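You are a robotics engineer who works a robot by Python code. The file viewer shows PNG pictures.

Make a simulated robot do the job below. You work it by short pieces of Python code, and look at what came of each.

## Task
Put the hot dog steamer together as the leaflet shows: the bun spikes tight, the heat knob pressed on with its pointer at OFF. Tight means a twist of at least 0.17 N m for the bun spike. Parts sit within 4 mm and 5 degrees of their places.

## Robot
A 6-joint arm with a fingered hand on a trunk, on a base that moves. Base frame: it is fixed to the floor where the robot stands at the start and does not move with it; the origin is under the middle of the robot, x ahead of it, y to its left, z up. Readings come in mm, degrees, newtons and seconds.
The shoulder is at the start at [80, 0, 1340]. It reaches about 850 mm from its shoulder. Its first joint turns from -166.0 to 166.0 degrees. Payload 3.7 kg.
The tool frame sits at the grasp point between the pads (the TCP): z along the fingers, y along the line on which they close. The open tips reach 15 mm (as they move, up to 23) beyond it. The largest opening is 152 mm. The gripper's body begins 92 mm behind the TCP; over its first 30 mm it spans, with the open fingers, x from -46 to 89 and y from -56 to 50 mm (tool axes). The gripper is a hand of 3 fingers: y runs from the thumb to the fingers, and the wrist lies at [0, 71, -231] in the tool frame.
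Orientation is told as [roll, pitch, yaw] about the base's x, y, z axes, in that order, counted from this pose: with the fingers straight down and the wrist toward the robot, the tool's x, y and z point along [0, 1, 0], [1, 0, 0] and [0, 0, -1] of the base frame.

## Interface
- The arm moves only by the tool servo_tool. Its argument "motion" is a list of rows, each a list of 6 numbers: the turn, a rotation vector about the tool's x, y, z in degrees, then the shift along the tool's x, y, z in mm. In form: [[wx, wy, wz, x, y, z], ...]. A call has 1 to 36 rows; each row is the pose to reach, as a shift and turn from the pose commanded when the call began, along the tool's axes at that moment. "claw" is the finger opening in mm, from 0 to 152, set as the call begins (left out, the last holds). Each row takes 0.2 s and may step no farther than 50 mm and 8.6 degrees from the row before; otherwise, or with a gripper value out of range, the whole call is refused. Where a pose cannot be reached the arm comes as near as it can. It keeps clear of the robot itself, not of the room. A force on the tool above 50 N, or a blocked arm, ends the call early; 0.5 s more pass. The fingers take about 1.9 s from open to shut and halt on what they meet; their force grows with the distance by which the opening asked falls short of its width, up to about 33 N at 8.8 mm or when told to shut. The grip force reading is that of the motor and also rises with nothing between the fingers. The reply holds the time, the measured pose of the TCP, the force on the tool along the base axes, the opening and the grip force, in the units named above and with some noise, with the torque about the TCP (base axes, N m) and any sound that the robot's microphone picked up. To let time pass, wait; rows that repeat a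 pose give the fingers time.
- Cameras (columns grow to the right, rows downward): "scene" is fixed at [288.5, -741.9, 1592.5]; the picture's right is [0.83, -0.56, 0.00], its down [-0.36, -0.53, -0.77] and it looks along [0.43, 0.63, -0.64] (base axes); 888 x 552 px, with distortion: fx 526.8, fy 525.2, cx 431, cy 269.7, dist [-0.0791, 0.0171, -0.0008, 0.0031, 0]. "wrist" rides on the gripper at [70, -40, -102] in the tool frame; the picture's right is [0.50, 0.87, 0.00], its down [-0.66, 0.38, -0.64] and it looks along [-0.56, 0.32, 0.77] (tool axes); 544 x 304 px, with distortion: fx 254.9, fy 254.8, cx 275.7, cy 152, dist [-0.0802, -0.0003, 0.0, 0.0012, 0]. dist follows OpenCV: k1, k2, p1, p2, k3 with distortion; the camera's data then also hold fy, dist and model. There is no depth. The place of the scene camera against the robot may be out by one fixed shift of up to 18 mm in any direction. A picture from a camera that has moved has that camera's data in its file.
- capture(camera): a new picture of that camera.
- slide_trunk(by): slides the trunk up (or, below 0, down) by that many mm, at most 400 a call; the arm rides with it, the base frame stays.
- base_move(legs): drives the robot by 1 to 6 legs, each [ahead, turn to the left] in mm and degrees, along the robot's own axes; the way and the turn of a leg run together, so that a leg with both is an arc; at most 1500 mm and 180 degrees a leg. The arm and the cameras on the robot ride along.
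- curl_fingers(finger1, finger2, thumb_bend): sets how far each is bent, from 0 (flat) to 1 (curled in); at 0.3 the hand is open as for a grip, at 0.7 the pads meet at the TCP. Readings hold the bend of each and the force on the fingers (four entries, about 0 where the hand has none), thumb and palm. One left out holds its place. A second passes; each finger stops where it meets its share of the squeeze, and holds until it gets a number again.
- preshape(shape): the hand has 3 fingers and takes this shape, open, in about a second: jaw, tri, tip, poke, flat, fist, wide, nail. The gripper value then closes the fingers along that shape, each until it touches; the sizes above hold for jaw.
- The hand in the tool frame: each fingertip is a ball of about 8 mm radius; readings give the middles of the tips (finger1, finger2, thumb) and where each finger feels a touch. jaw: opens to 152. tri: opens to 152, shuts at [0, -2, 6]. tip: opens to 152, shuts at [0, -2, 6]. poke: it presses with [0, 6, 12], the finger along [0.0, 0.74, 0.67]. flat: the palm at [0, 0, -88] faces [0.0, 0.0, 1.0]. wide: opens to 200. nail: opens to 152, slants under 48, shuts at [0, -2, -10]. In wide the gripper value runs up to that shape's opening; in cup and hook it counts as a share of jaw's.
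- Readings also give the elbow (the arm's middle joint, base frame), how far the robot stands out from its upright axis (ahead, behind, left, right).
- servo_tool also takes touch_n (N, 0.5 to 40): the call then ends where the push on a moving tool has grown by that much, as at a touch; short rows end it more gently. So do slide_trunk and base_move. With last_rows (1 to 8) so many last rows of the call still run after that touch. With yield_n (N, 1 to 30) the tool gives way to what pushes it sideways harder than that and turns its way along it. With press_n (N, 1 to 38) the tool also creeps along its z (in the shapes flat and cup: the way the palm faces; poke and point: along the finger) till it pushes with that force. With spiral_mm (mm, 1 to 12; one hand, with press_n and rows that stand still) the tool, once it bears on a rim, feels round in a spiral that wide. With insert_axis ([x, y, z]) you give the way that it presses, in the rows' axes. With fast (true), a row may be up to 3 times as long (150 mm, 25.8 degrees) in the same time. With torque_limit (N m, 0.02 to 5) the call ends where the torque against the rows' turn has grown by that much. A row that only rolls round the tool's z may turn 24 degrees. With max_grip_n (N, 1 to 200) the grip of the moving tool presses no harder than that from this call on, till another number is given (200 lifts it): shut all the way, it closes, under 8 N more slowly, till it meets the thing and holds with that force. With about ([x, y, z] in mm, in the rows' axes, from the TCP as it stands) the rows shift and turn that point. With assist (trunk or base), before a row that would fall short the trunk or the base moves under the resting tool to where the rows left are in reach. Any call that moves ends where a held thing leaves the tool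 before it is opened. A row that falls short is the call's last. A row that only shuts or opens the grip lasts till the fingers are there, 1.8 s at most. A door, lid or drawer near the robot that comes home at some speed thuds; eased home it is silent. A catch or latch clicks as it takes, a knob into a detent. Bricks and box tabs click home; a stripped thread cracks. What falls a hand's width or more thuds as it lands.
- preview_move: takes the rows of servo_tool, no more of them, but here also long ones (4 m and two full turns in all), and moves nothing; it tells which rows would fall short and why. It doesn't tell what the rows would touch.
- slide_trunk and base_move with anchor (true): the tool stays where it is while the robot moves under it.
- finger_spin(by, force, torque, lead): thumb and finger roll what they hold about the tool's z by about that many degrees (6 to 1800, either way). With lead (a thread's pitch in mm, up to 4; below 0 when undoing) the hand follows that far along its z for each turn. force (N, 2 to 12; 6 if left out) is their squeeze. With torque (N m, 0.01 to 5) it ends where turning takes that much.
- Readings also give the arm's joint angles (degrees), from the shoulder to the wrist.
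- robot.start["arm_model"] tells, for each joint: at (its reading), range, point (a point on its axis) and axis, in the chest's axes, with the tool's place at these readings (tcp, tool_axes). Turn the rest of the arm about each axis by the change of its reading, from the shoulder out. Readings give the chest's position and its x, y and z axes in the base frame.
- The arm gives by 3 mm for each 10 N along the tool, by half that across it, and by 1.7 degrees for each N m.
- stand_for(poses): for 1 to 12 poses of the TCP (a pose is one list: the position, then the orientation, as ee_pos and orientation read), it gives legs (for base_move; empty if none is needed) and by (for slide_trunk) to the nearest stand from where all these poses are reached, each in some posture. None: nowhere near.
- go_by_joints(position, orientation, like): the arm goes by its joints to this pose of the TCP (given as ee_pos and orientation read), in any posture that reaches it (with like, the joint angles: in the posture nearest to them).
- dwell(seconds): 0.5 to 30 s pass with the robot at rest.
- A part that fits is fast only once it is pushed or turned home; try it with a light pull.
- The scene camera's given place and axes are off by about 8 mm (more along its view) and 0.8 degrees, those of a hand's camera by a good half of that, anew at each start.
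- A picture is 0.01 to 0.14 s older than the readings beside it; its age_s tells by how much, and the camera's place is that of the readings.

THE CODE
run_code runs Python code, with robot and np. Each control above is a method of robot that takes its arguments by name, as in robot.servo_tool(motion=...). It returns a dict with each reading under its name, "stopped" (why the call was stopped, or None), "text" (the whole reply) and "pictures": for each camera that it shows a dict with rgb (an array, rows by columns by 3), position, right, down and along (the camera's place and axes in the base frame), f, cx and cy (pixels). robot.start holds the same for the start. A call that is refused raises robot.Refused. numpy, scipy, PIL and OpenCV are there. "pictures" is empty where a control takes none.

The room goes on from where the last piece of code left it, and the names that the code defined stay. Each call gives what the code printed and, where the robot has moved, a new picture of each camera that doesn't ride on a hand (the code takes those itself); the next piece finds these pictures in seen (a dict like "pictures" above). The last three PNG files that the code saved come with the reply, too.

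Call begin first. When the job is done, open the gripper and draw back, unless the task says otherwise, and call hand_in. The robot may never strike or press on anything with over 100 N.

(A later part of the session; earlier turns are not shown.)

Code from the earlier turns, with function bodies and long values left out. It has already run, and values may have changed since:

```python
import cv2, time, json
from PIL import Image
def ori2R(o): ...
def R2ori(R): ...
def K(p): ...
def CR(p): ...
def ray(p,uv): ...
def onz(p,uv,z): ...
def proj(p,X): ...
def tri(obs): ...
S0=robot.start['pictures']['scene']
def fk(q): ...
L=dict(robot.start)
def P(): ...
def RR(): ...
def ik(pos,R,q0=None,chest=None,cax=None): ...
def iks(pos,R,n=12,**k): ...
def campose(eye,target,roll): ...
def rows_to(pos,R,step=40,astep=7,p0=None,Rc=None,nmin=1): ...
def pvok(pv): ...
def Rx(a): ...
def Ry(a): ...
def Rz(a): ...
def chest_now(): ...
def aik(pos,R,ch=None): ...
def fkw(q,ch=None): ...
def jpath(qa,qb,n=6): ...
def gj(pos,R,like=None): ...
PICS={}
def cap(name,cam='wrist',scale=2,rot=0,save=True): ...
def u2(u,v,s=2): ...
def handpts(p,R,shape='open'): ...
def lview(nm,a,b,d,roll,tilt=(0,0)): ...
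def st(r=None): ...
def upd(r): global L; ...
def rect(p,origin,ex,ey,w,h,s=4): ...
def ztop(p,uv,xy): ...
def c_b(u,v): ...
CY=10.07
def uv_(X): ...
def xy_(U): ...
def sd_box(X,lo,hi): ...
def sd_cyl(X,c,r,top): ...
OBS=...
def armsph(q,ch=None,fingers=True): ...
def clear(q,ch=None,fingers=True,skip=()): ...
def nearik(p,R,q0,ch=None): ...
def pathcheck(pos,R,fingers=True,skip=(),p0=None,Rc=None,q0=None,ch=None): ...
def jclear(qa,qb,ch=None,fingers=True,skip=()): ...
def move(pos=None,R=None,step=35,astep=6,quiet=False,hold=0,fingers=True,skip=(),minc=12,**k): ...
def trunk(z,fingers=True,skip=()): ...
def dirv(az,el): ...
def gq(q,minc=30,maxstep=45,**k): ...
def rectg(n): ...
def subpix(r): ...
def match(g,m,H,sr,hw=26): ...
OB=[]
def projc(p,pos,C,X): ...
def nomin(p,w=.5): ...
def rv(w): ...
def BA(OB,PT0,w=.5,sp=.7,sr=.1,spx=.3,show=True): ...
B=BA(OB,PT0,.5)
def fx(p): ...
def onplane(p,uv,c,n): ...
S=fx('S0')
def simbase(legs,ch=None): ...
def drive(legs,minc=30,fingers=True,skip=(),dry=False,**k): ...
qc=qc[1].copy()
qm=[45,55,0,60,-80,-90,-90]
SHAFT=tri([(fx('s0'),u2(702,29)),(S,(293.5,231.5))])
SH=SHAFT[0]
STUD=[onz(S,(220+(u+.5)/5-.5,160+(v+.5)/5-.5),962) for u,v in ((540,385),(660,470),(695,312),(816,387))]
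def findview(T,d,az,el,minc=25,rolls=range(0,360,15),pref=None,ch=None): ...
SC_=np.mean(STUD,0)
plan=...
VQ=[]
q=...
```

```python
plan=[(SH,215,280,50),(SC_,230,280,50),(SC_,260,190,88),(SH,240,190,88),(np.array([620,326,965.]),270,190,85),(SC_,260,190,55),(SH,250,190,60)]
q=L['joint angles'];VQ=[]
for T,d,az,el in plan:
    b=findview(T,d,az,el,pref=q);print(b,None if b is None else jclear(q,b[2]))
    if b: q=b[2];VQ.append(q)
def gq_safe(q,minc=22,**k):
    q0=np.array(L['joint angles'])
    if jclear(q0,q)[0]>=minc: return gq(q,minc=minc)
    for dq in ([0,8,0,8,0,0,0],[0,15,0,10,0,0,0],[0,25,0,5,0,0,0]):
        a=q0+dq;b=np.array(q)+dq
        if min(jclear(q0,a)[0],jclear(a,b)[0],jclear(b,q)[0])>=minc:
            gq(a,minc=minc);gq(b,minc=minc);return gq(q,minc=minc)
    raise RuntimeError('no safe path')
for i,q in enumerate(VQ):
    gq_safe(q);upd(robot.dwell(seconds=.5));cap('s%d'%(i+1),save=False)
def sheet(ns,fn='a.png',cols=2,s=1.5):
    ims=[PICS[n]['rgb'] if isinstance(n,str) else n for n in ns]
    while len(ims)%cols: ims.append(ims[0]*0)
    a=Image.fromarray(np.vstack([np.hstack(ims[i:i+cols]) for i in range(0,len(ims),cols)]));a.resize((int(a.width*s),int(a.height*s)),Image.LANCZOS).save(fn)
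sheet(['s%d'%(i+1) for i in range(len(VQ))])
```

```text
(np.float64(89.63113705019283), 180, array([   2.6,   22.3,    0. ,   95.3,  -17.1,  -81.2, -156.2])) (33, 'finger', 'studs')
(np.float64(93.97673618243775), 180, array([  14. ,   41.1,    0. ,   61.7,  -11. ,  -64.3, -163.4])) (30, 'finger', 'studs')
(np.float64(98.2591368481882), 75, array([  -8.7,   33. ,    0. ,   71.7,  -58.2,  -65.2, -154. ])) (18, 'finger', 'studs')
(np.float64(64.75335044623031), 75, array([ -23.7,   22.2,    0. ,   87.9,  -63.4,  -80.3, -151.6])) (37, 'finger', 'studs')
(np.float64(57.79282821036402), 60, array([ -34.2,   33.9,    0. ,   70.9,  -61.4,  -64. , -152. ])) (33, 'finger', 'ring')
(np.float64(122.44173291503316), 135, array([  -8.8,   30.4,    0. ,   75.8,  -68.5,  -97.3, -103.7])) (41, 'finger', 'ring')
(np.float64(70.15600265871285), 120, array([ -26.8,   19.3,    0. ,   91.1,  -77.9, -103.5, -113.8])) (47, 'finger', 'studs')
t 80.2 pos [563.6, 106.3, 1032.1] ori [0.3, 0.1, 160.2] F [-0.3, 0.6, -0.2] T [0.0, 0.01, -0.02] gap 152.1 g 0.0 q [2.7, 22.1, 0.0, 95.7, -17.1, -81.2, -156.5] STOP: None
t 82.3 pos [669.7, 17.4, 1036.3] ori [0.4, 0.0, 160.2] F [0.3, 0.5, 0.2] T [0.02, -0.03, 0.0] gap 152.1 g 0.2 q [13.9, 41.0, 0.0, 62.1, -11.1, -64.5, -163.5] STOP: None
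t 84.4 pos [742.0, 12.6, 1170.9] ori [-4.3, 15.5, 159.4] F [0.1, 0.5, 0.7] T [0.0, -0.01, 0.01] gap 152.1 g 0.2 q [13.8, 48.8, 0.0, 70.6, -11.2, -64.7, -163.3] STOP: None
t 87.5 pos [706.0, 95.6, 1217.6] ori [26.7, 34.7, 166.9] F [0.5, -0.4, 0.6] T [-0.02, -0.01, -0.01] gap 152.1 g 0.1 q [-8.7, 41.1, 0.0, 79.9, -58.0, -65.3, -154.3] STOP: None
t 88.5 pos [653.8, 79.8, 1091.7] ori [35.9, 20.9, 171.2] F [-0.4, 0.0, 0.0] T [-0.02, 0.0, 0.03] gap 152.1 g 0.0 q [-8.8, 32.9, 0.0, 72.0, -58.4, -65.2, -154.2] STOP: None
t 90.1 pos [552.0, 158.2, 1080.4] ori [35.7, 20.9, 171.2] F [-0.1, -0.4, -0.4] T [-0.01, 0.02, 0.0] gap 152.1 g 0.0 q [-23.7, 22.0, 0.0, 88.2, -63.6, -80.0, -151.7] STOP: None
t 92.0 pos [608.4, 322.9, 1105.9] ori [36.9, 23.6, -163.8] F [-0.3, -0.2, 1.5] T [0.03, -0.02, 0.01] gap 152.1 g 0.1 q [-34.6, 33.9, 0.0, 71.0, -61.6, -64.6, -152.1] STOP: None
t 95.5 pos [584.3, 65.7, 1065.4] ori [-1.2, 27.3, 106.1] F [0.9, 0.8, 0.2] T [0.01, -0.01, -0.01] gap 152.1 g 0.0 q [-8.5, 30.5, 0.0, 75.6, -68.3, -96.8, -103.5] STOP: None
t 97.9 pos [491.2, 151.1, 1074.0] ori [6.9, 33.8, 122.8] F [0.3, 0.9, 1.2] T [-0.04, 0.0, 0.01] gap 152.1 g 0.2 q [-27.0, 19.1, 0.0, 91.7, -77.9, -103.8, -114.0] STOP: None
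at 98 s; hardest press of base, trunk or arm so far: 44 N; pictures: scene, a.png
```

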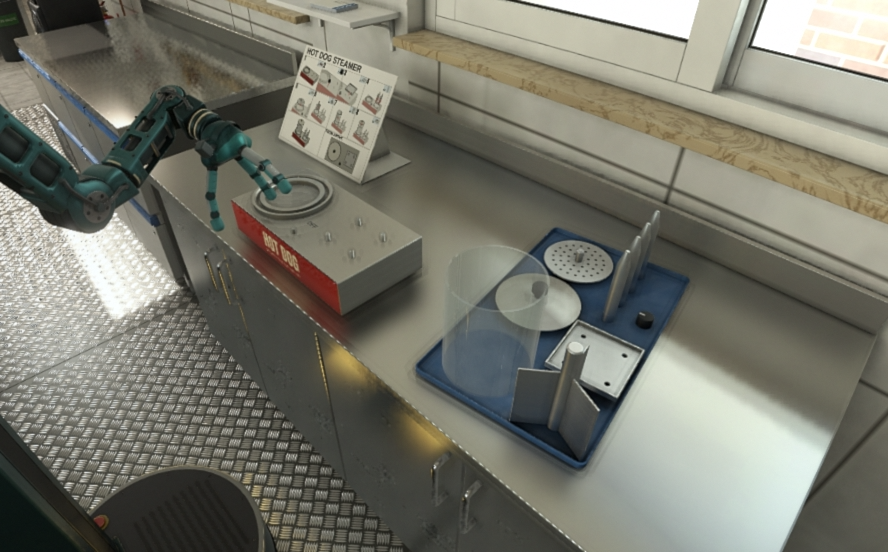

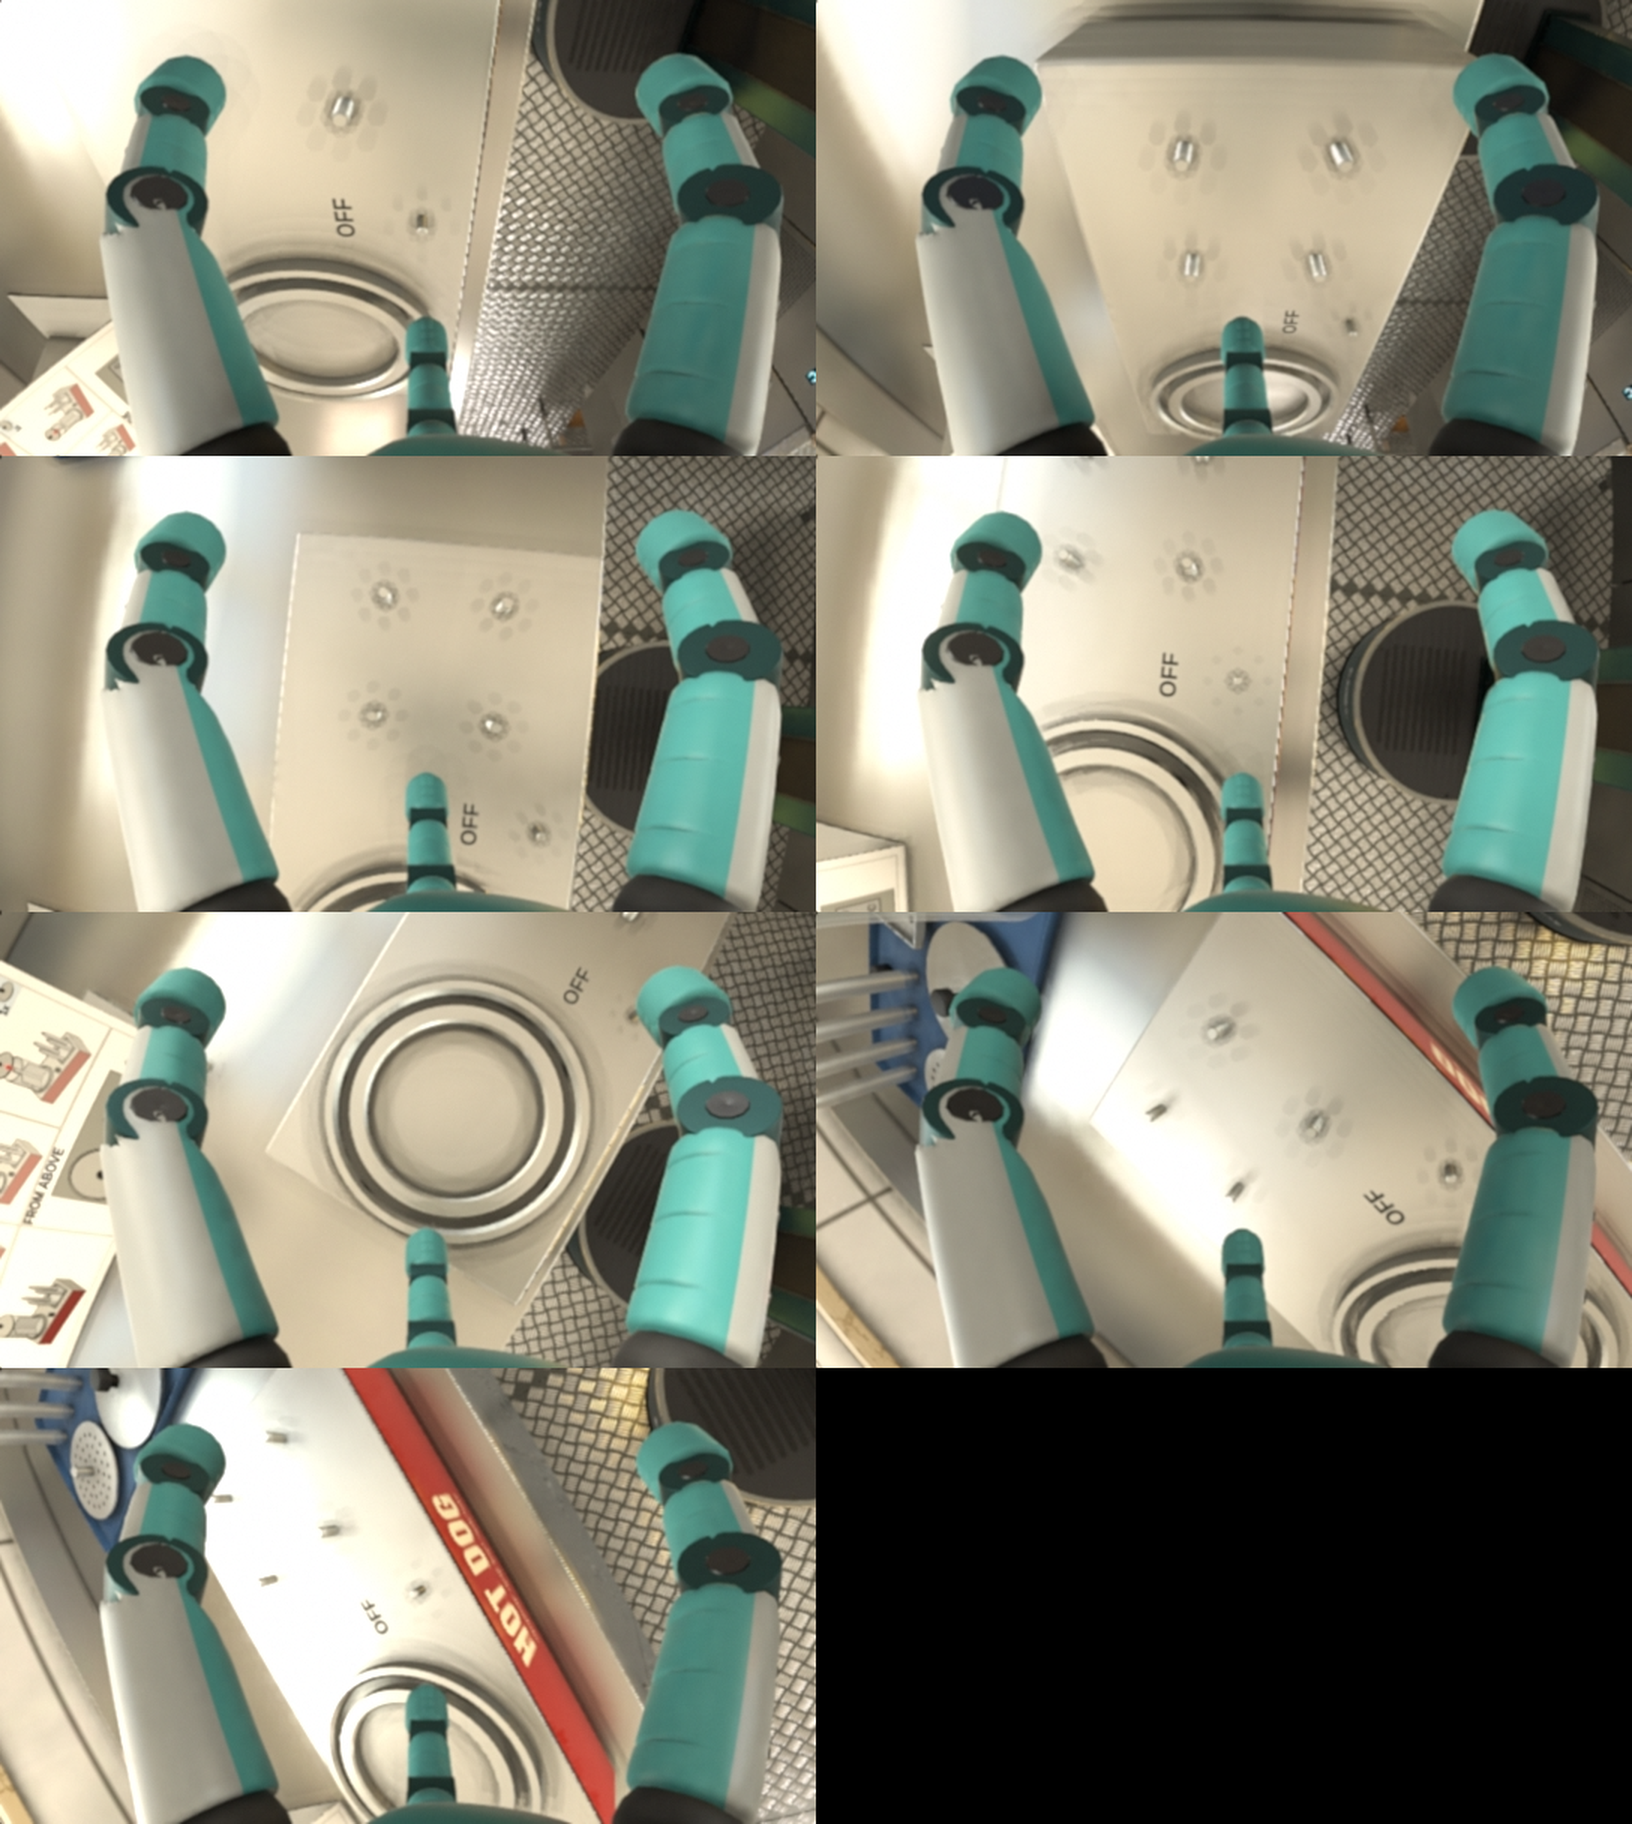

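```python
EU=xy_([1,0,0]);EV=xy_([0,1,0])
def top(p,uc,vc,z,w,h,s=4):
    # picture: right = -v, down = -u, centred on (uc,vc)
    p=fx(p) if isinstance(p,str) else p
    return rect(p,xy_([uc+h/2,vc+w/2,z]),-EV,-EU,w,h,s)
def gray(a): return cv2.cvtColor(a,cv2.COLOR_RGB2GRAY).astype('f')
vs=['s0','s1','s2','s3','s4','s5','s6','s7','S0']
X0=uv_(onz(fx('s4'),u2(1170-816,675-456,1.5),955));print(X0)
tp=gray(top('s4',X0[0],X0[1],955,36,22,5));OBS_off=[]
for n in vs:
    r=cv2.matchTemplate(gray(top(n,X0[0],X0[1],955,66,52,5)),tp,cv2.TM_CCOEFF_NORMED);d,s=subpix(r)
    if d is None: print(n,'none');continue
    d=(d-75)/5;X=xy_([X0[0]-d[1],X0[1]-d[0],955]);print(n,d.round(2).tolist(),round(s,2));OBS_off.append((n,'OFF',proj(fx(n),X)))
X,e=tri([(fx(n),uv) for n,_,uv in OBS_off if n!='S0']);print(X,uv_(X),e)
ZT=X[2];su=uv_(SH)
sheet([top(n,su[0]+15,su[1],ZT,70,70,6) for n in vs],cols=3,s=1)
```

```text
[621.1  63.5 955. ]
s0 [-2.359999895095825, 3.630000114440918] 0.95
s1 [-8.170000076293945, -0.03999999910593033] 0.97
s2 [-14.180000305175781, 4.599999904632568] 0.88
s3 [-4.019999980926514, 3.559999942779541] 0.95
s4 [0.0, -0.0] 1.0
s5 [6.25, 4.480000019073486] 0.96
s6 [-5.070000171661377, -2.930000066757202] 0.98
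s7 [-0.9200000166893005, -6.260000228881836] 0.97
S0 none
[598.3 170.9 965.6] [618.9  63.7 965.6] [0.1, 0.4, 0.5, 0.2, 0.2, 1.1, 0.1, 0.8]
at 98 s; hardest press of base, trunk or arm so far: 44 N; pictures: a.png
```

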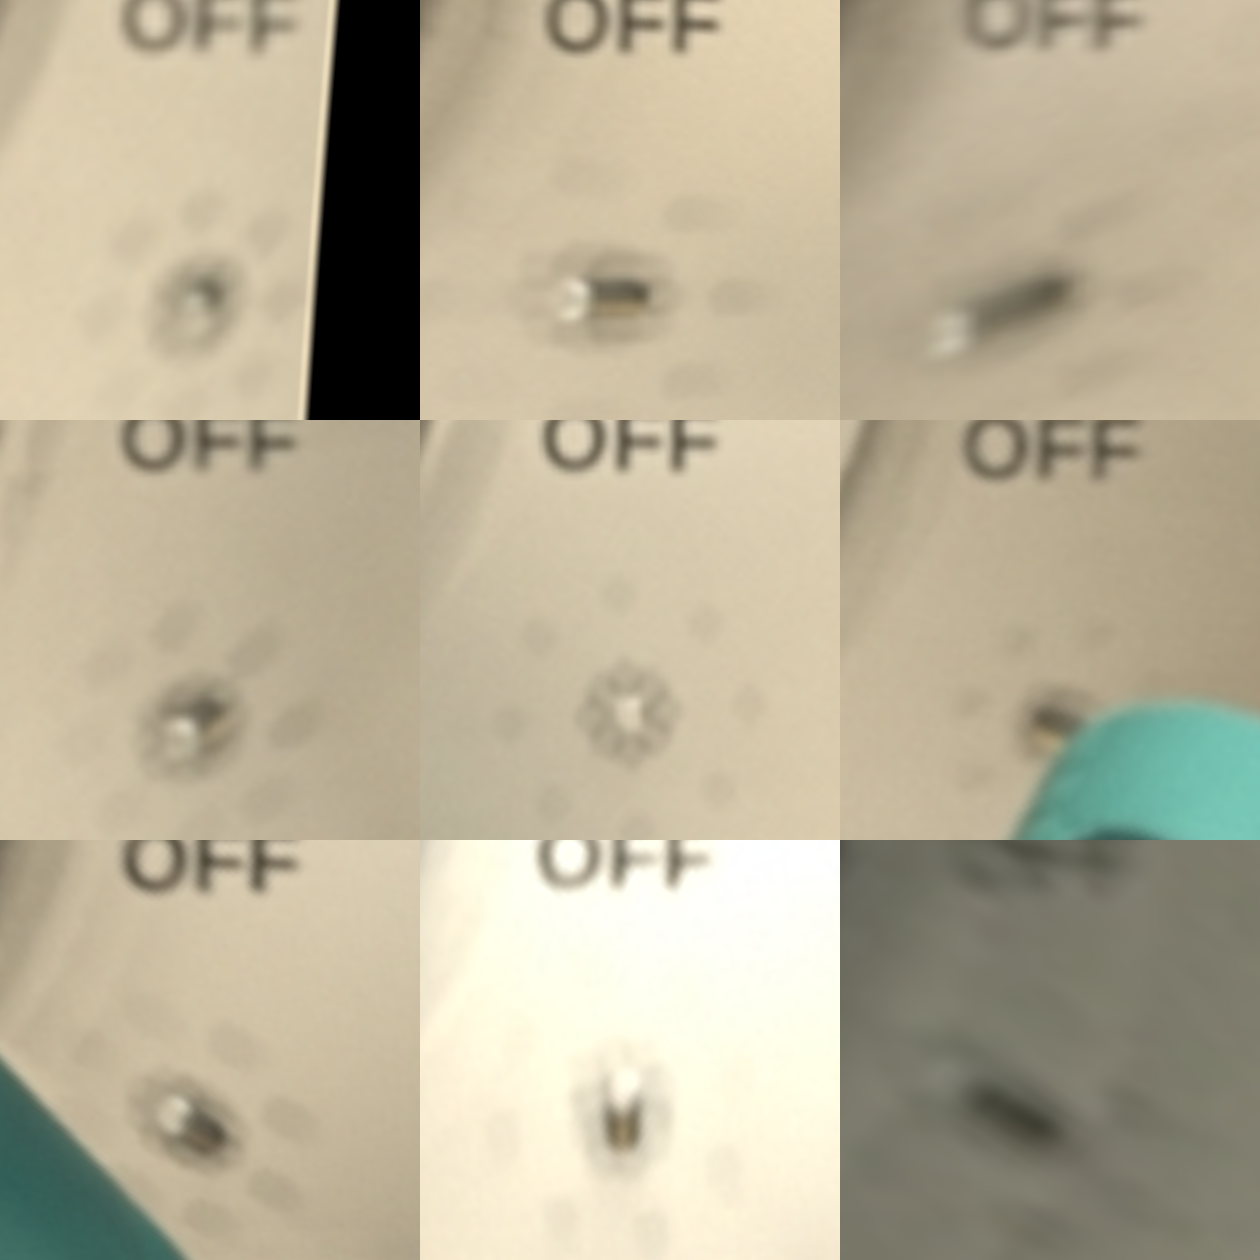

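```python
def t2w(x,y,uc,vc,z,w,h,s): return xy_([uc+h/2-(y+.5)/s,vc+w/2-(x+.5)/s,z])
OB2=[o for o in OBS_off if o[0]!='S0']
for n,(x,y) in dict(s0=(198,308),s1=(150,298),s2=(108,333),s3=(180,318),s4=(210,292),s6=(176,273),s7=(205,242),S0=(105,228)).items():
    OB2.append((n,'shaft',proj(fx(n),t2w(x,y,su[0]+15,su[1],ZT,70,70,6))))
X,e=tri([(fx(n),uv) for n,k,uv in OB2 if k=='shaft' and n!='S0']);print(X,uv_(X),e)
OBS['steamer']=('b',[540,-130,0],[773,305,968]);OBS['ring']=('c',[615,320],98,985);OBS['studs']=('b',[605,-90,0],[708,15,988]);OBS['shaft']=('c',SH[:2],8,982)
sheet([top(n,655,-42,ZT,130,130,4) for n in ('s1','s2','s3','s4','s6','S0')],cols=3,s=1)
sheet([top(n,660,195,ZT+10,230,240,3) for n in ('s5','s0','s7','S0')],'b.png',cols=2,s=1)
```

```text
[554.4 162.9 977.6] [574.4  63.5 977.6] [0.6, 0.7, 0.4, 0.5, 0.2, 0.4, 1.5]
at 98 s; hardest press of base, trunk or arm so far: 44 N; pictures: a.png, b.png
```

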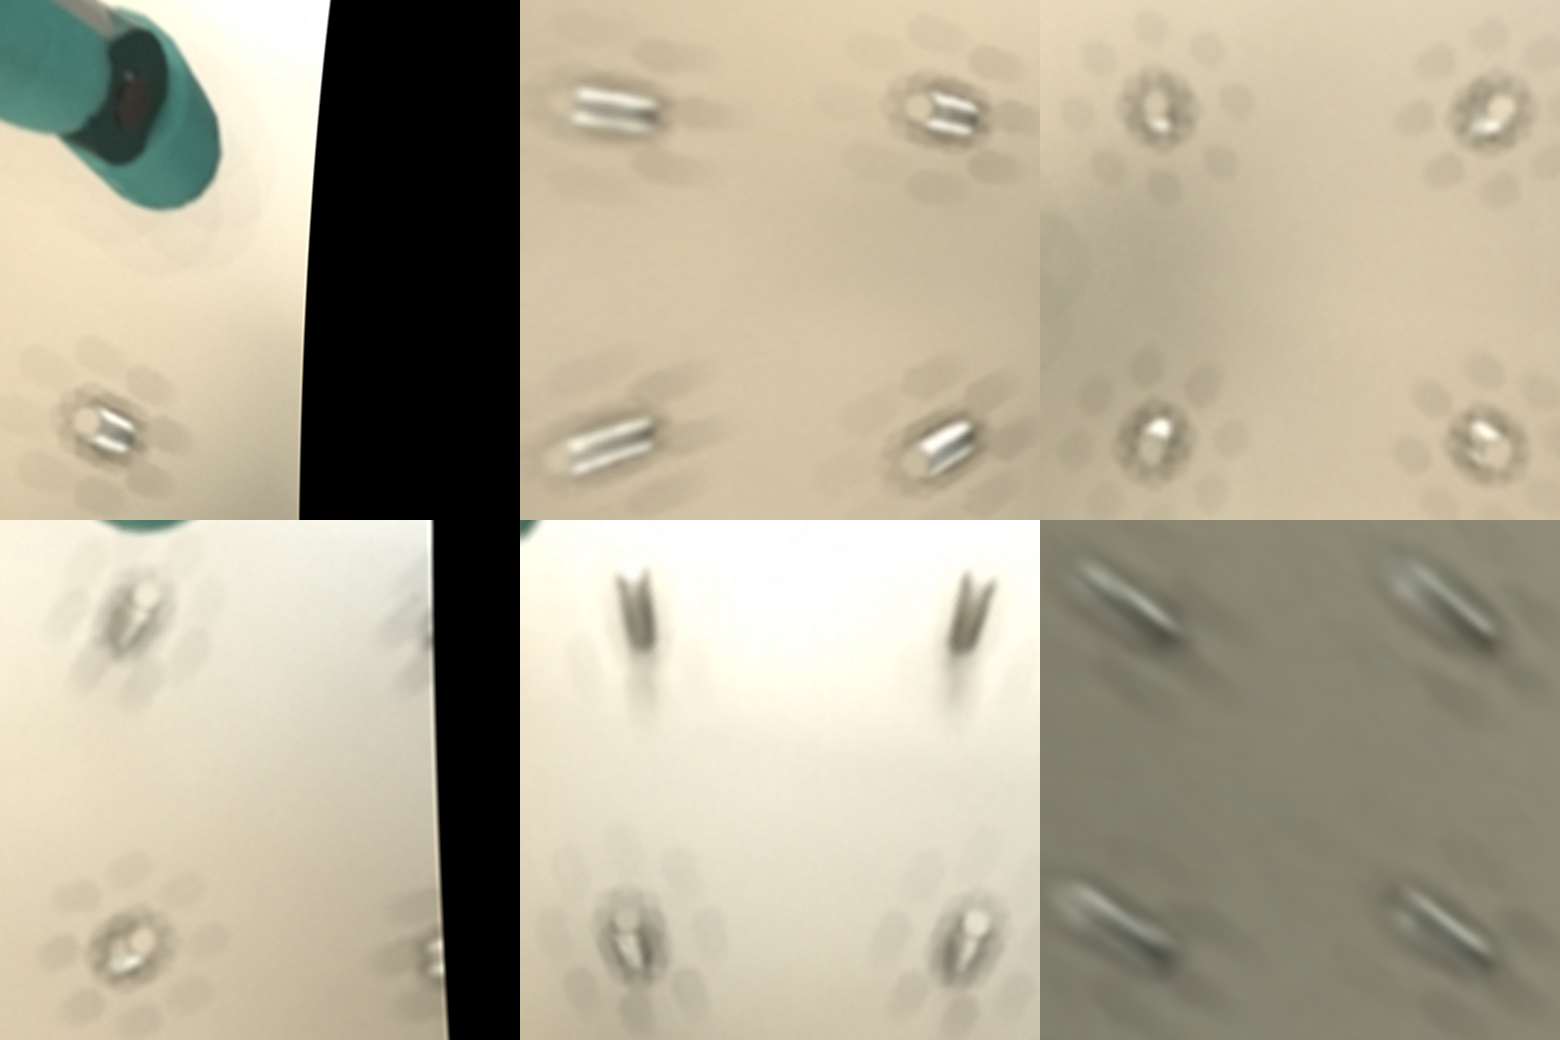

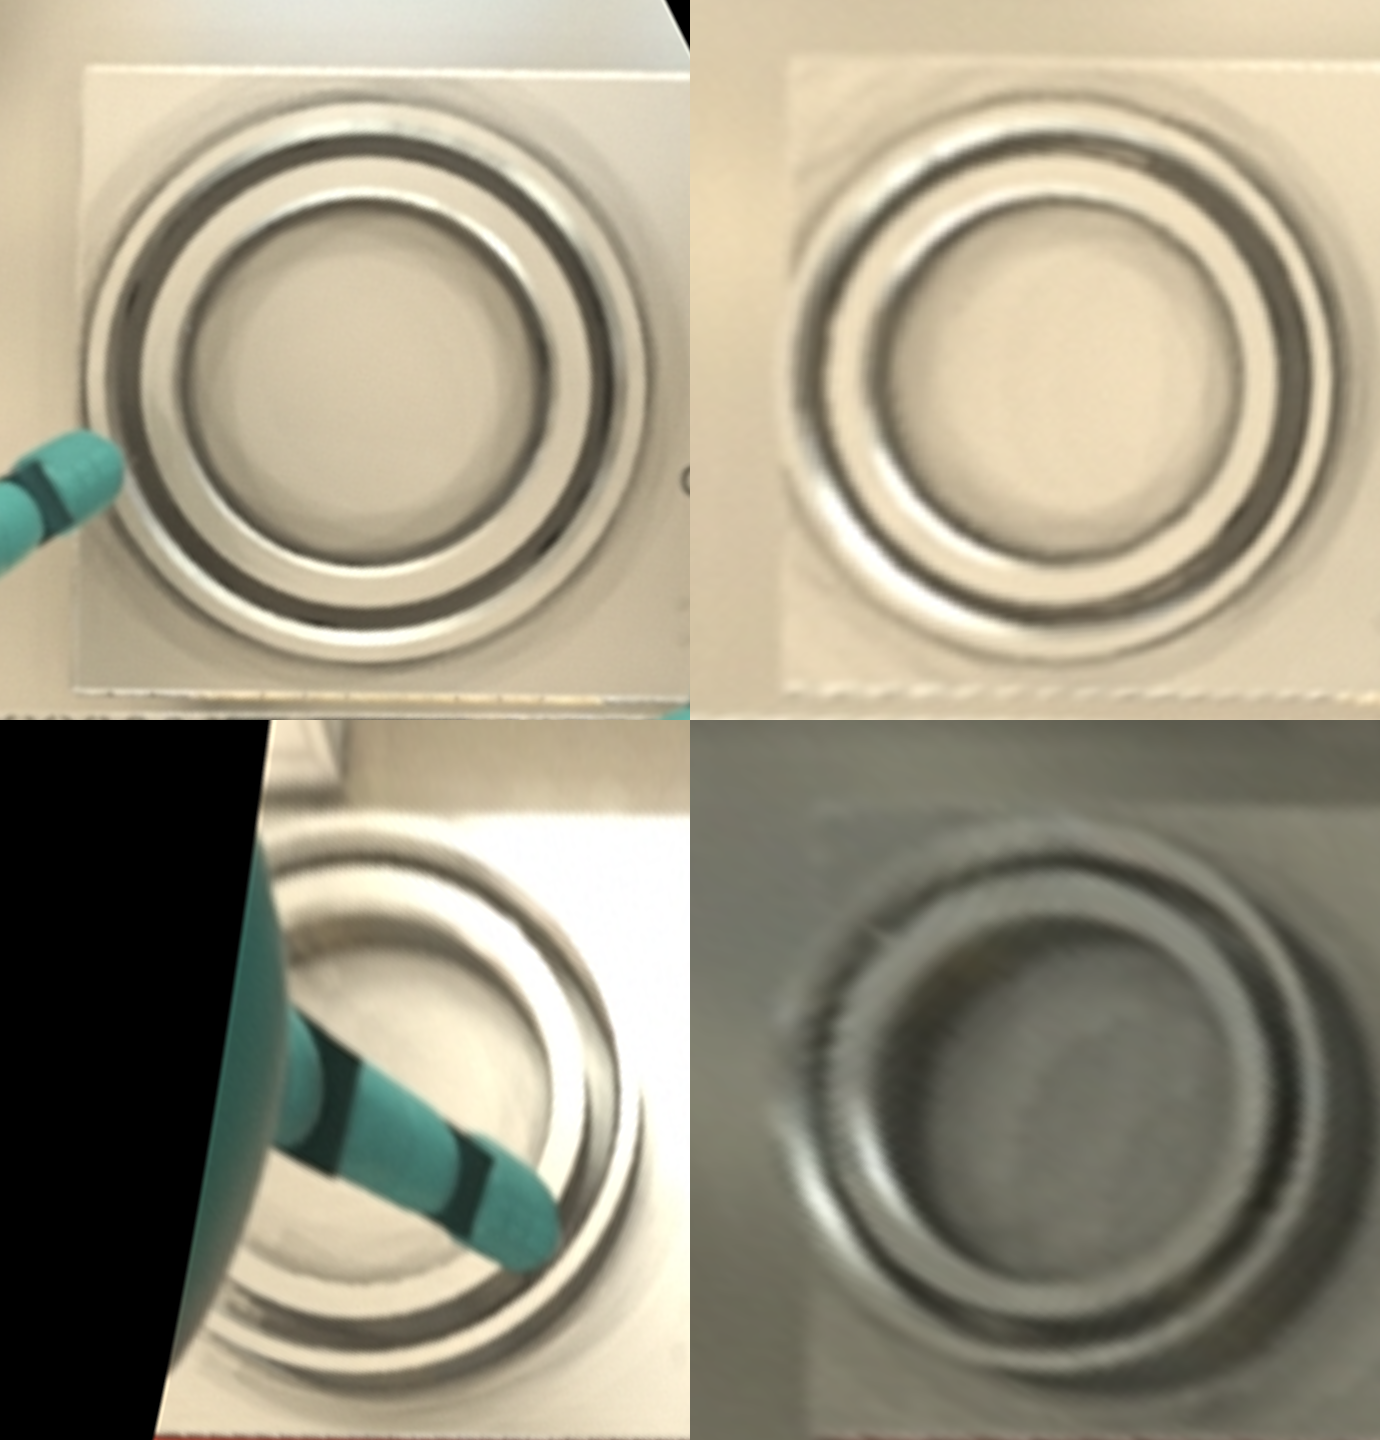

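```python
stp=dict(s1=dict(FL=(86,420)),s2=dict(BL=(36,103),BR=(400,105),FL=(36,463),FR=(396,466)),s3=dict(BL=(115,103),BR=(462,103),FL=(112,448),FR=(457,451)),s4=dict(BL=(146,75),FL=(142,422)),s6=dict(BL=(113,52),BR=(462,54),FL=(107,398),FR=(456,401)))
for n,d in stp.items():
    for k,(x,y) in d.items(): OB2.append((n,'st'+k,proj(fx(n),t2w(x,y,655,-42,ZT,130,130,4))))
for n,(x,y) in dict(s5=(366,381),s0=(361,380),S0=(355,375)).items(): OB2.append((n,'ring',proj(fx(n),t2w(x,y,660,195,ZT+10,230,240,3))))
def solve(ob):
    pt={k:(B['pts'][k] if k in B['pts'] else tri([(fx(n),uv) for n,kk,uv in ob if kk==k])[0]) for k in {o[1] for o in ob}}
    return BA(ob,pt,spx=.25,show=False)
B=solve(OB+OB2)
for k in B['pts']:
    if k[0]!='L': print(k,B['pts'][k],uv_(B['pts'][k]),B['sd'][k].round(2).tolist())
print(B['pose']['S0'][0]-S0['position'])
```

```text
w 0.5 cost 69.8 prior 24.5 HE [-6.09, 1.68, -7.29, -0.33, 0.04, 0.4] sd [0.3, 0.3, 0.66, 0.04, 0.04, 0.07]
OFF [598.6 170.7 965.8] [619.2  63.4 965.8] [0.41, 0.43, 0.66]
ring [610.6 299.6 977.5] [653.6 188.2 977.5] [0.48, 0.61, 0.86]
shaft [554.6 162.6 978.1] [574.5  63.1 978.1] [0.43, 0.43, 0.64]
stBL [681.8 113.1 985.4] [691.   -7.9 985.4] [0.48, 0.43, 0.66]
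stBR [695.6  34.1 984.8] [690.8 -88.  984.8] [0.52, 0.49, 0.7]
stFL [603.2 100.  985.1] [611.3  -7.  985.1] [0.42, 0.41, 0.63]
stFR [616.4  21.2 984.9] [610.6 -86.9 984.9] [0.47, 0.48, 0.66]
[-17.1   4.7   7.3]
at 98 s; hardest press of base, trunk or arm so far: 44 N; pictures: none, as the robot has not moved
```

```python
S=fx('S0')
gq([-20,45,0,85,-50,-100,-130]);qc[0]=0;gq(qc)
# look back at the cabinet front and to the right
qc2=qc.copy();qc2[0]=75;print(jclear(qc,qc2))
gq([60,56,0,79,0,-101,0]);upd(robot.dwell(seconds=.5));cap('r1')
gq([75,50,0,85,-10,-112,-75]);upd(robot.dwell(seconds=.5));cap('r2')
```

```text
t 100.0 pos [610.5, 248.8, 1192.4] ori [-2.4, 13.4, 137.2] F [0.2, 0.1, -0.1] T [0.01, 0.02, 0.01] gap 152.1 g 0.0 q [-20.0, 44.9, 0.0, 85.6, -49.9, -100.2, -130.5] STOP: None
t 101.4 pos [657.6, 131.7, 1245.3] ori [0.0, 0.0, 150.1] F [-0.1, 0.3, -0.3] T [0.0, -0.04, -0.03] gap 152.1 g 0.1 q [0.0, 56.2, 0.0, 79.2, -24.5, -101.4, -153.0] STOP: None
(140, 'finger', 'glass')
t 107.1 pos [544.4, -469.7, 1343.1] ori [0.0, -74.1, -50.7] F [0.3, -0.2, -0.9] T [0.04, -0.01, -0.01] gap 152.1 g 0.0 q [60.1, 56.1, 0.0, 78.8, 0.1, -100.9, 0.0] STOP: None
t 110.5 pos [389.5, -453.0, 1240.6] ori [-30.3, -35.0, 22.5] F [1.1, 0.4, 0.1] T [0.01, 0.01, 0.03] gap 152.1 g 0.0 q [75.1, 50.1, 0.0, 84.9, -9.7, -112.0, -75.0] STOP: None
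at 111 s; hardest press of base, trunk or arm so far: 44 N; pictures: scene, r1.png, r2.png
```

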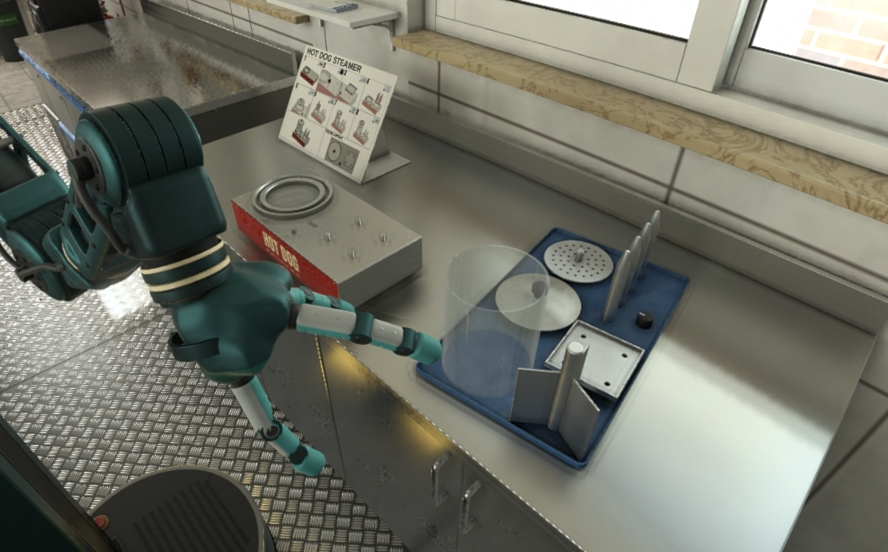

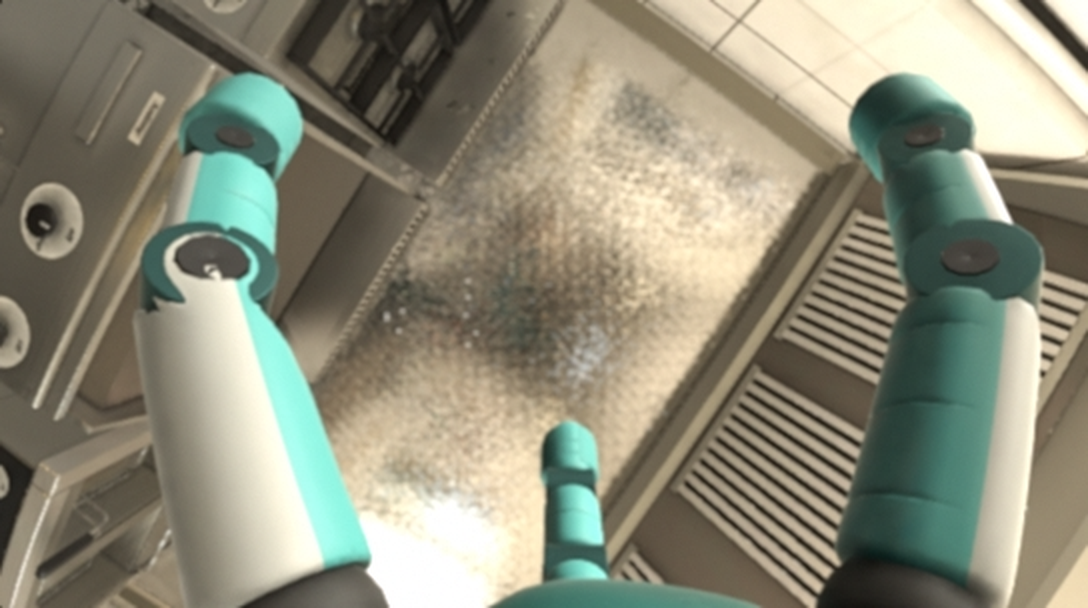

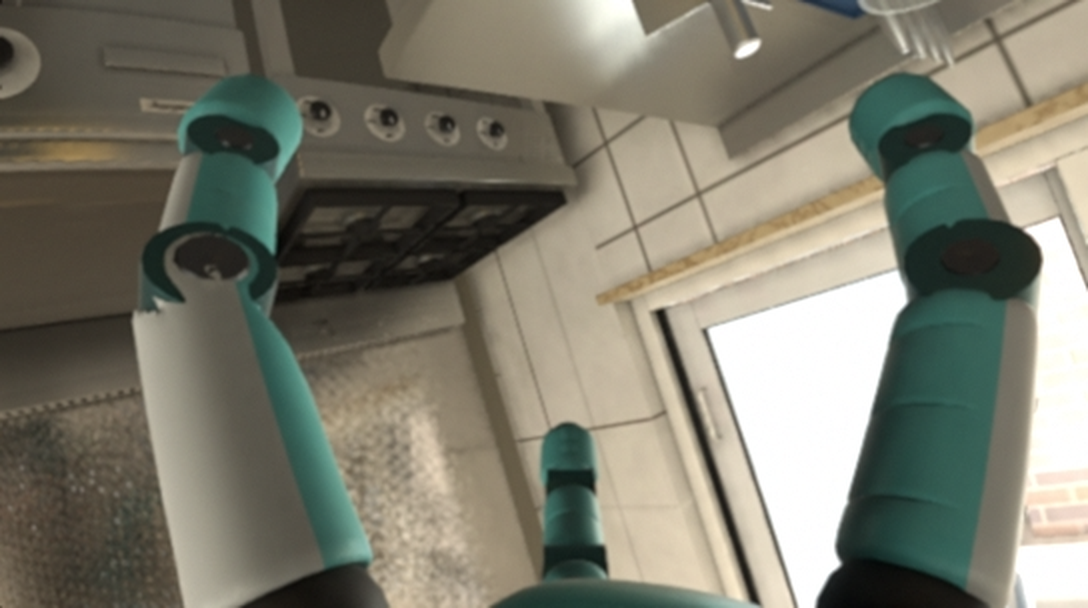

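```python
p=fx('r2')
for nme,uv in dict(cFR=(385,75),cBR=(720,125),stoveBR=(575,185),stoveL=(300,180),grid=(0,165)).items(): print(nme,uv_(onz(p,u2(*uv),880)))
for z in (875,885): print('front edge',uv_(onz(S,[(143,167),(316,322),(480,472),(565,540)],z)))
for z in (100,150): print('door bottom',uv_(onz(S,[(345,478),(190,290)],z)))
# vertical door seam
a=ray(S,(316,333));b=ray(S,(345,478));print(a[:2]/np.linalg.norm(a[:2]),b[:2]/np.linalg.norm(b[:2]))
for z in (830,845,860): print('door top',uv_(onz(S,(316,333),z)))
Image.fromarray(S0['rgb'][300:552,280:600]).resize((1280,1008),Image.LANCZOS).save('a.png')
Image.fromarray(seen['scene']['rgb'][400:552,200:600]).resize((1200,456),Image.LANCZOS).save('b.png')
```

```text
cFR [ 485.7 -891.7  880. ]
cBR [1229.5 -888.   880. ]
stoveBR [ 1050.9 -1174.3   880. ]
stoveL [  447.5 -1153.    880. ]
grid [  100.1 -1094.8   880. ]
front edge [[ 504.8  795.9  875. ]
 [ 497.1 -103.6  875. ]
 [ 483.4 -537.1  875. ]
 [ 487.4 -686.2  875. ]]
front edge [[ 499.7  774.3  885. ]
 [ 492.1 -112.8  885. ]
 [ 478.7 -540.3  885. ]
 [ 482.6 -687.4  885. ]]
door bottom [[ 542.6   -7.5  100. ]
 [ 597.8 1164.7  100. ]]
door bottom [[ 529.1  -33.   150. ]
 [ 582.5 1100.1  150. ]]
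[0.3 1. ] [0.3 1. ]
door top [500.8 -88.  830. ]
door top [ 493.7 -101.4  845. ]
door top [ 486.6 -114.7  860. ]
at 111 s; hardest press of base, trunk or arm so far: 44 N; pictures: a.png, b.png
```

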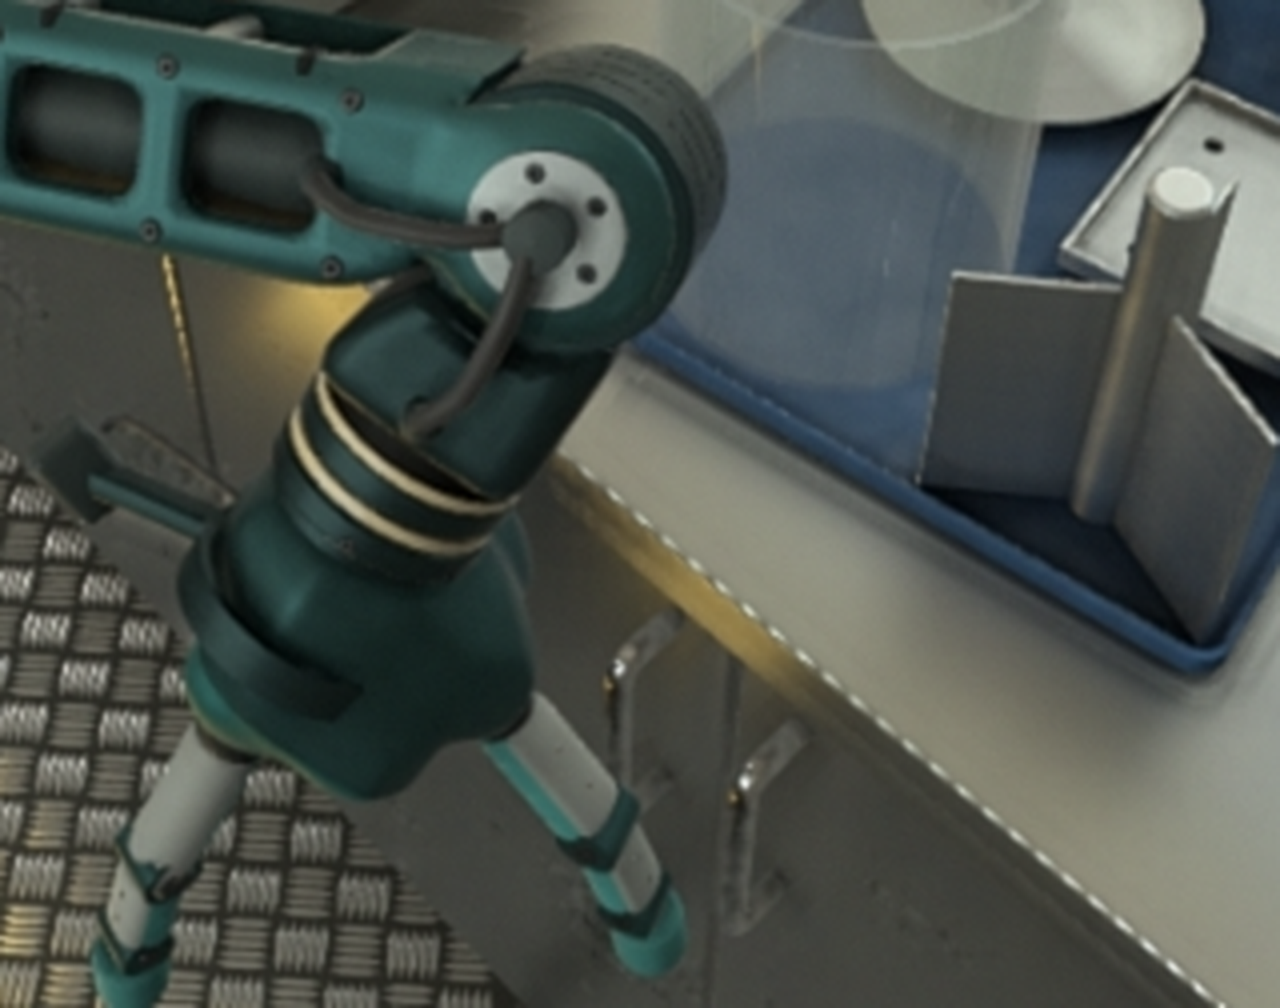

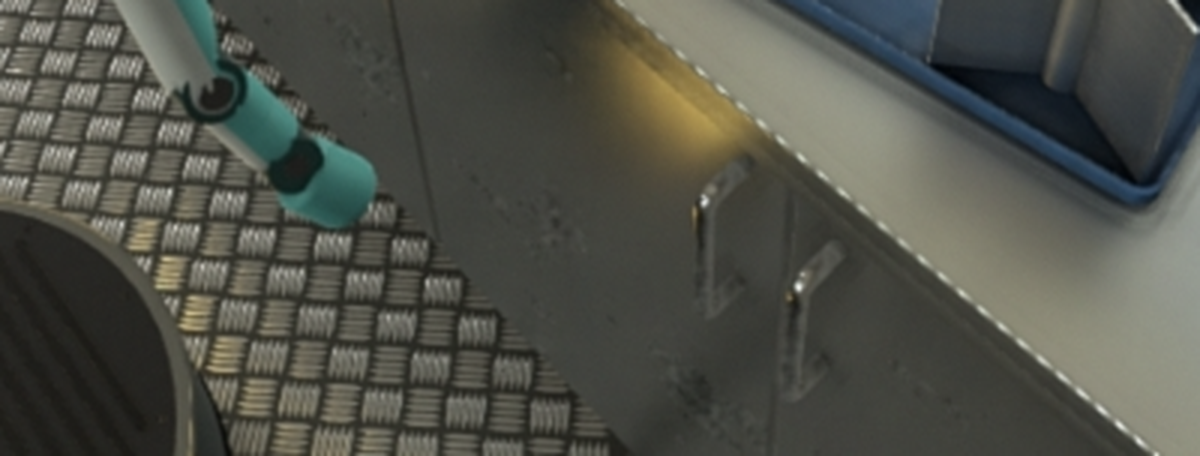

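```python
OBS['stove']=('b',[-600,-2500,0],[1300,-1070,1050])
gq([40,56,0,79,-24,-101,-150]);qc[0]=-40;gq(qc)
def base_legs(u,v,h=CY,back=False):
    c=chest_now();d=xy_([u,v,0])[:2]-np.array(c[:2]);a=np.degrees(np.arctan2(d[1],d[0]));D=np.linalg.norm(d);wr=lambda x:(x+180)%360-180
    if back: a+=180;D=-D
    return [[0,wr(a-c[3])],[D,0],[0,wr(h-a)]]
lg=base_legs(110,-500);print(lg)
drive(lg)
qc[0]=0;gq(qc);upd(robot.dwell(seconds=.5));cap('t0')
```

```text
t 113.7 pos [560.0, -241.4, 1243.6] ori [-2.0, 0.0, 108.4] F [-0.3, 0.0, -0.8] T [0.05, -0.02, -0.03] gap 152.1 g 0.0 q [39.9, 55.9, 0.0, 79.4, -24.2, -101.0, -150.3] STOP: None
t 117.6 pos [493.6, 484.8, 1244.4] ori [0.1, -0.2, -170.2] F [0.3, 0.3, -0.7] T [0.02, 0.03, -0.02] gap 152.1 g 0.0 q [-40.1, 56.5, 0.0, 78.5, -24.8, -101.2, -152.7] STOP: None
[[0, np.float64(-80.6821303209105)], [np.float64(572.6070653979457), 0], [0, np.float64(81.36516378911688)]]
drive clear (139, 'finger', 'glass') umax 110 end [ 195.7 -473.1 1475.6   10.1] [ 110.  -500.  1475.6]
t 128.0 pos [664.9, -41.7, 1245.7] ori [0.1, -0.2, -168.2] F [-0.2, -0.3, -0.3] T [-0.01, -0.05, -0.05] gap 152.1 g 0.0 q [-40.0, 56.5, 0.0, 78.7, -24.4, -101.3, -153.1] STOP: None
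   base [ 194.9 -469.8 1475.5   11. ] [ 109.8 -496.6 1475.5]
t 129.9 pos [839.2, -391.6, 1245.0] ori [0.1, 0.1, 151.4] F [-0.3, -0.3, -0.4] T [-0.01, 0.01, -0.02] gap 152.1 g 0.1 q [0.1, 56.4, 0.0, 78.6, -24.7, -101.0, -152.8] STOP: None
at 130 s; hardest press of base, trunk or arm so far: 44 N; pictures: scene, t0.png
```

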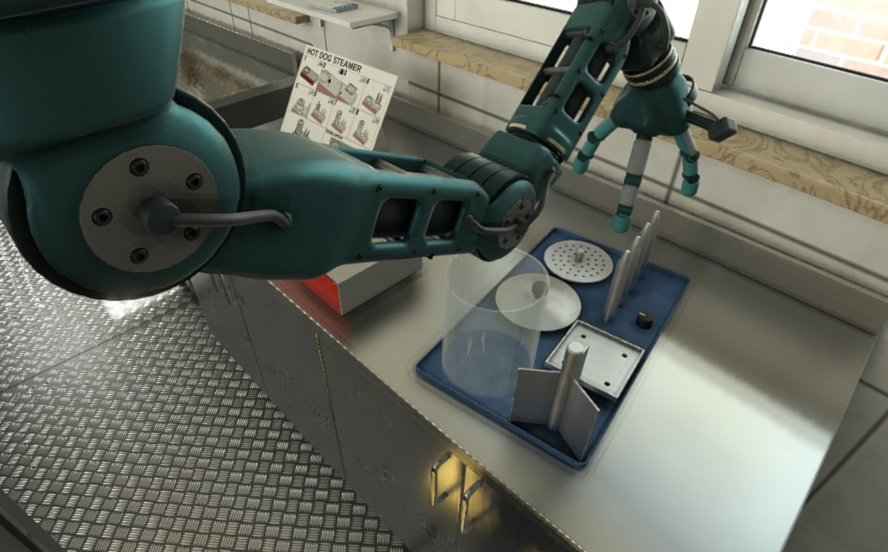

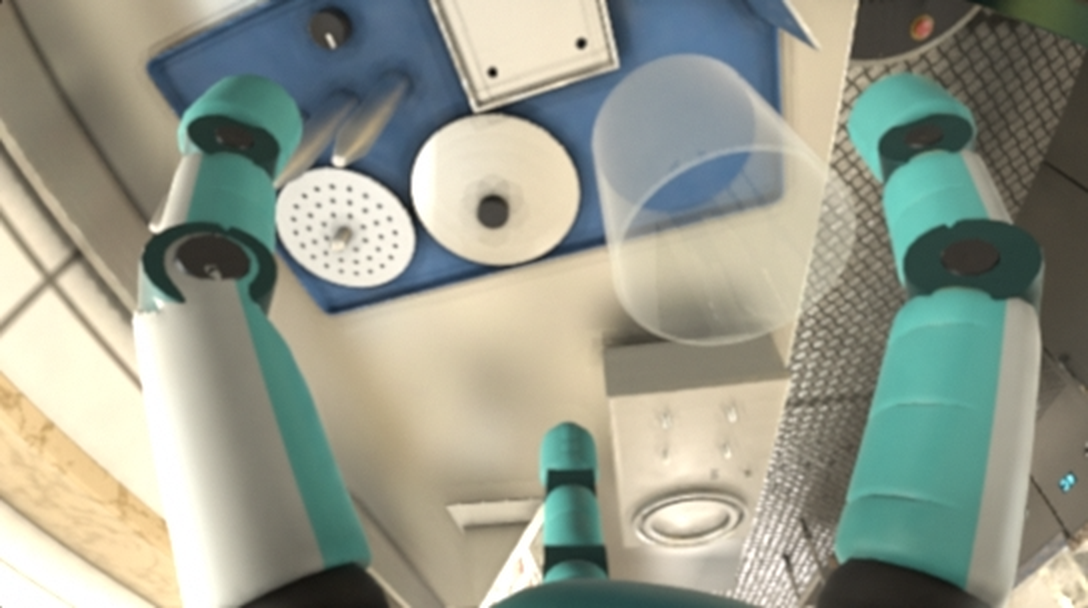

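```python
def findeye(eye,T,minc=40,rolls=range(0,360,15),pref=None,ch=None):
    best=None;q0=np.array(L['joint angles'] if pref is None else pref)
    for roll in rolls:
        p,R=campose(np.array(eye,float),T,roll)
        for m,q in aik(p,R,ch)[:2]:
            if m>5 and q[3]>22 and abs(q[5])>12 and clear(q,ch)[0]>minc:
                s=np.abs(q-q0).sum()
                if best is None or s<best[0]: best=(s,roll,q)
    return best
for eye in ([400,-50,1200],[420,-900,1200],[350,-100,1150]):
    b=findeye(xy_(eye),xy_([480,-500,200]));print(b,b and jclear(L['joint angles'],b[2]))
```

```text
(np.float64(189.23943796116646), 315, array([ -85.1,   37.6,    0. ,   51.8,  -73. ,  -92.4, -151.2])) (62, 'finger', 'glass')
(np.float64(93.99869944238337), 240, array([  40.7,   33.7,    0. ,   77.7,  -49.4, -102.7, -156. ])) (54, 'finger', 'div')
(np.float64(194.75303950109873), 315, array([ -92. ,   22. ,    0. ,   68.7,  -72.9,  -91.5, -152.1])) (39, 'finger', 'glass')
at 130 s; hardest press of base, trunk or arm so far: 44 N; pictures: none, as the robot has not moved
```

```python
b=findeye(xy_([400,-900,1230]),xy_([480,-500,200]));gq(b[2]);upd(robot.dwell(seconds=.5));cap('g1',scale=3)
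```

```text
t 132.4 pos [548.4, -770.6, 1108.5] ori [34.0, -2.8, 94.5] F [0.5, -0.1, -0.5] T [-0.02, 0.05, -0.02] gap 152.1 g 0.0 q [42.5, 34.2, 0.0, 83.5, -51.4, -107.3, -160.4] STOP: None
at 133 s; hardest press of base, trunk or arm so far: 44 N; pictures: scene, g1.png
```

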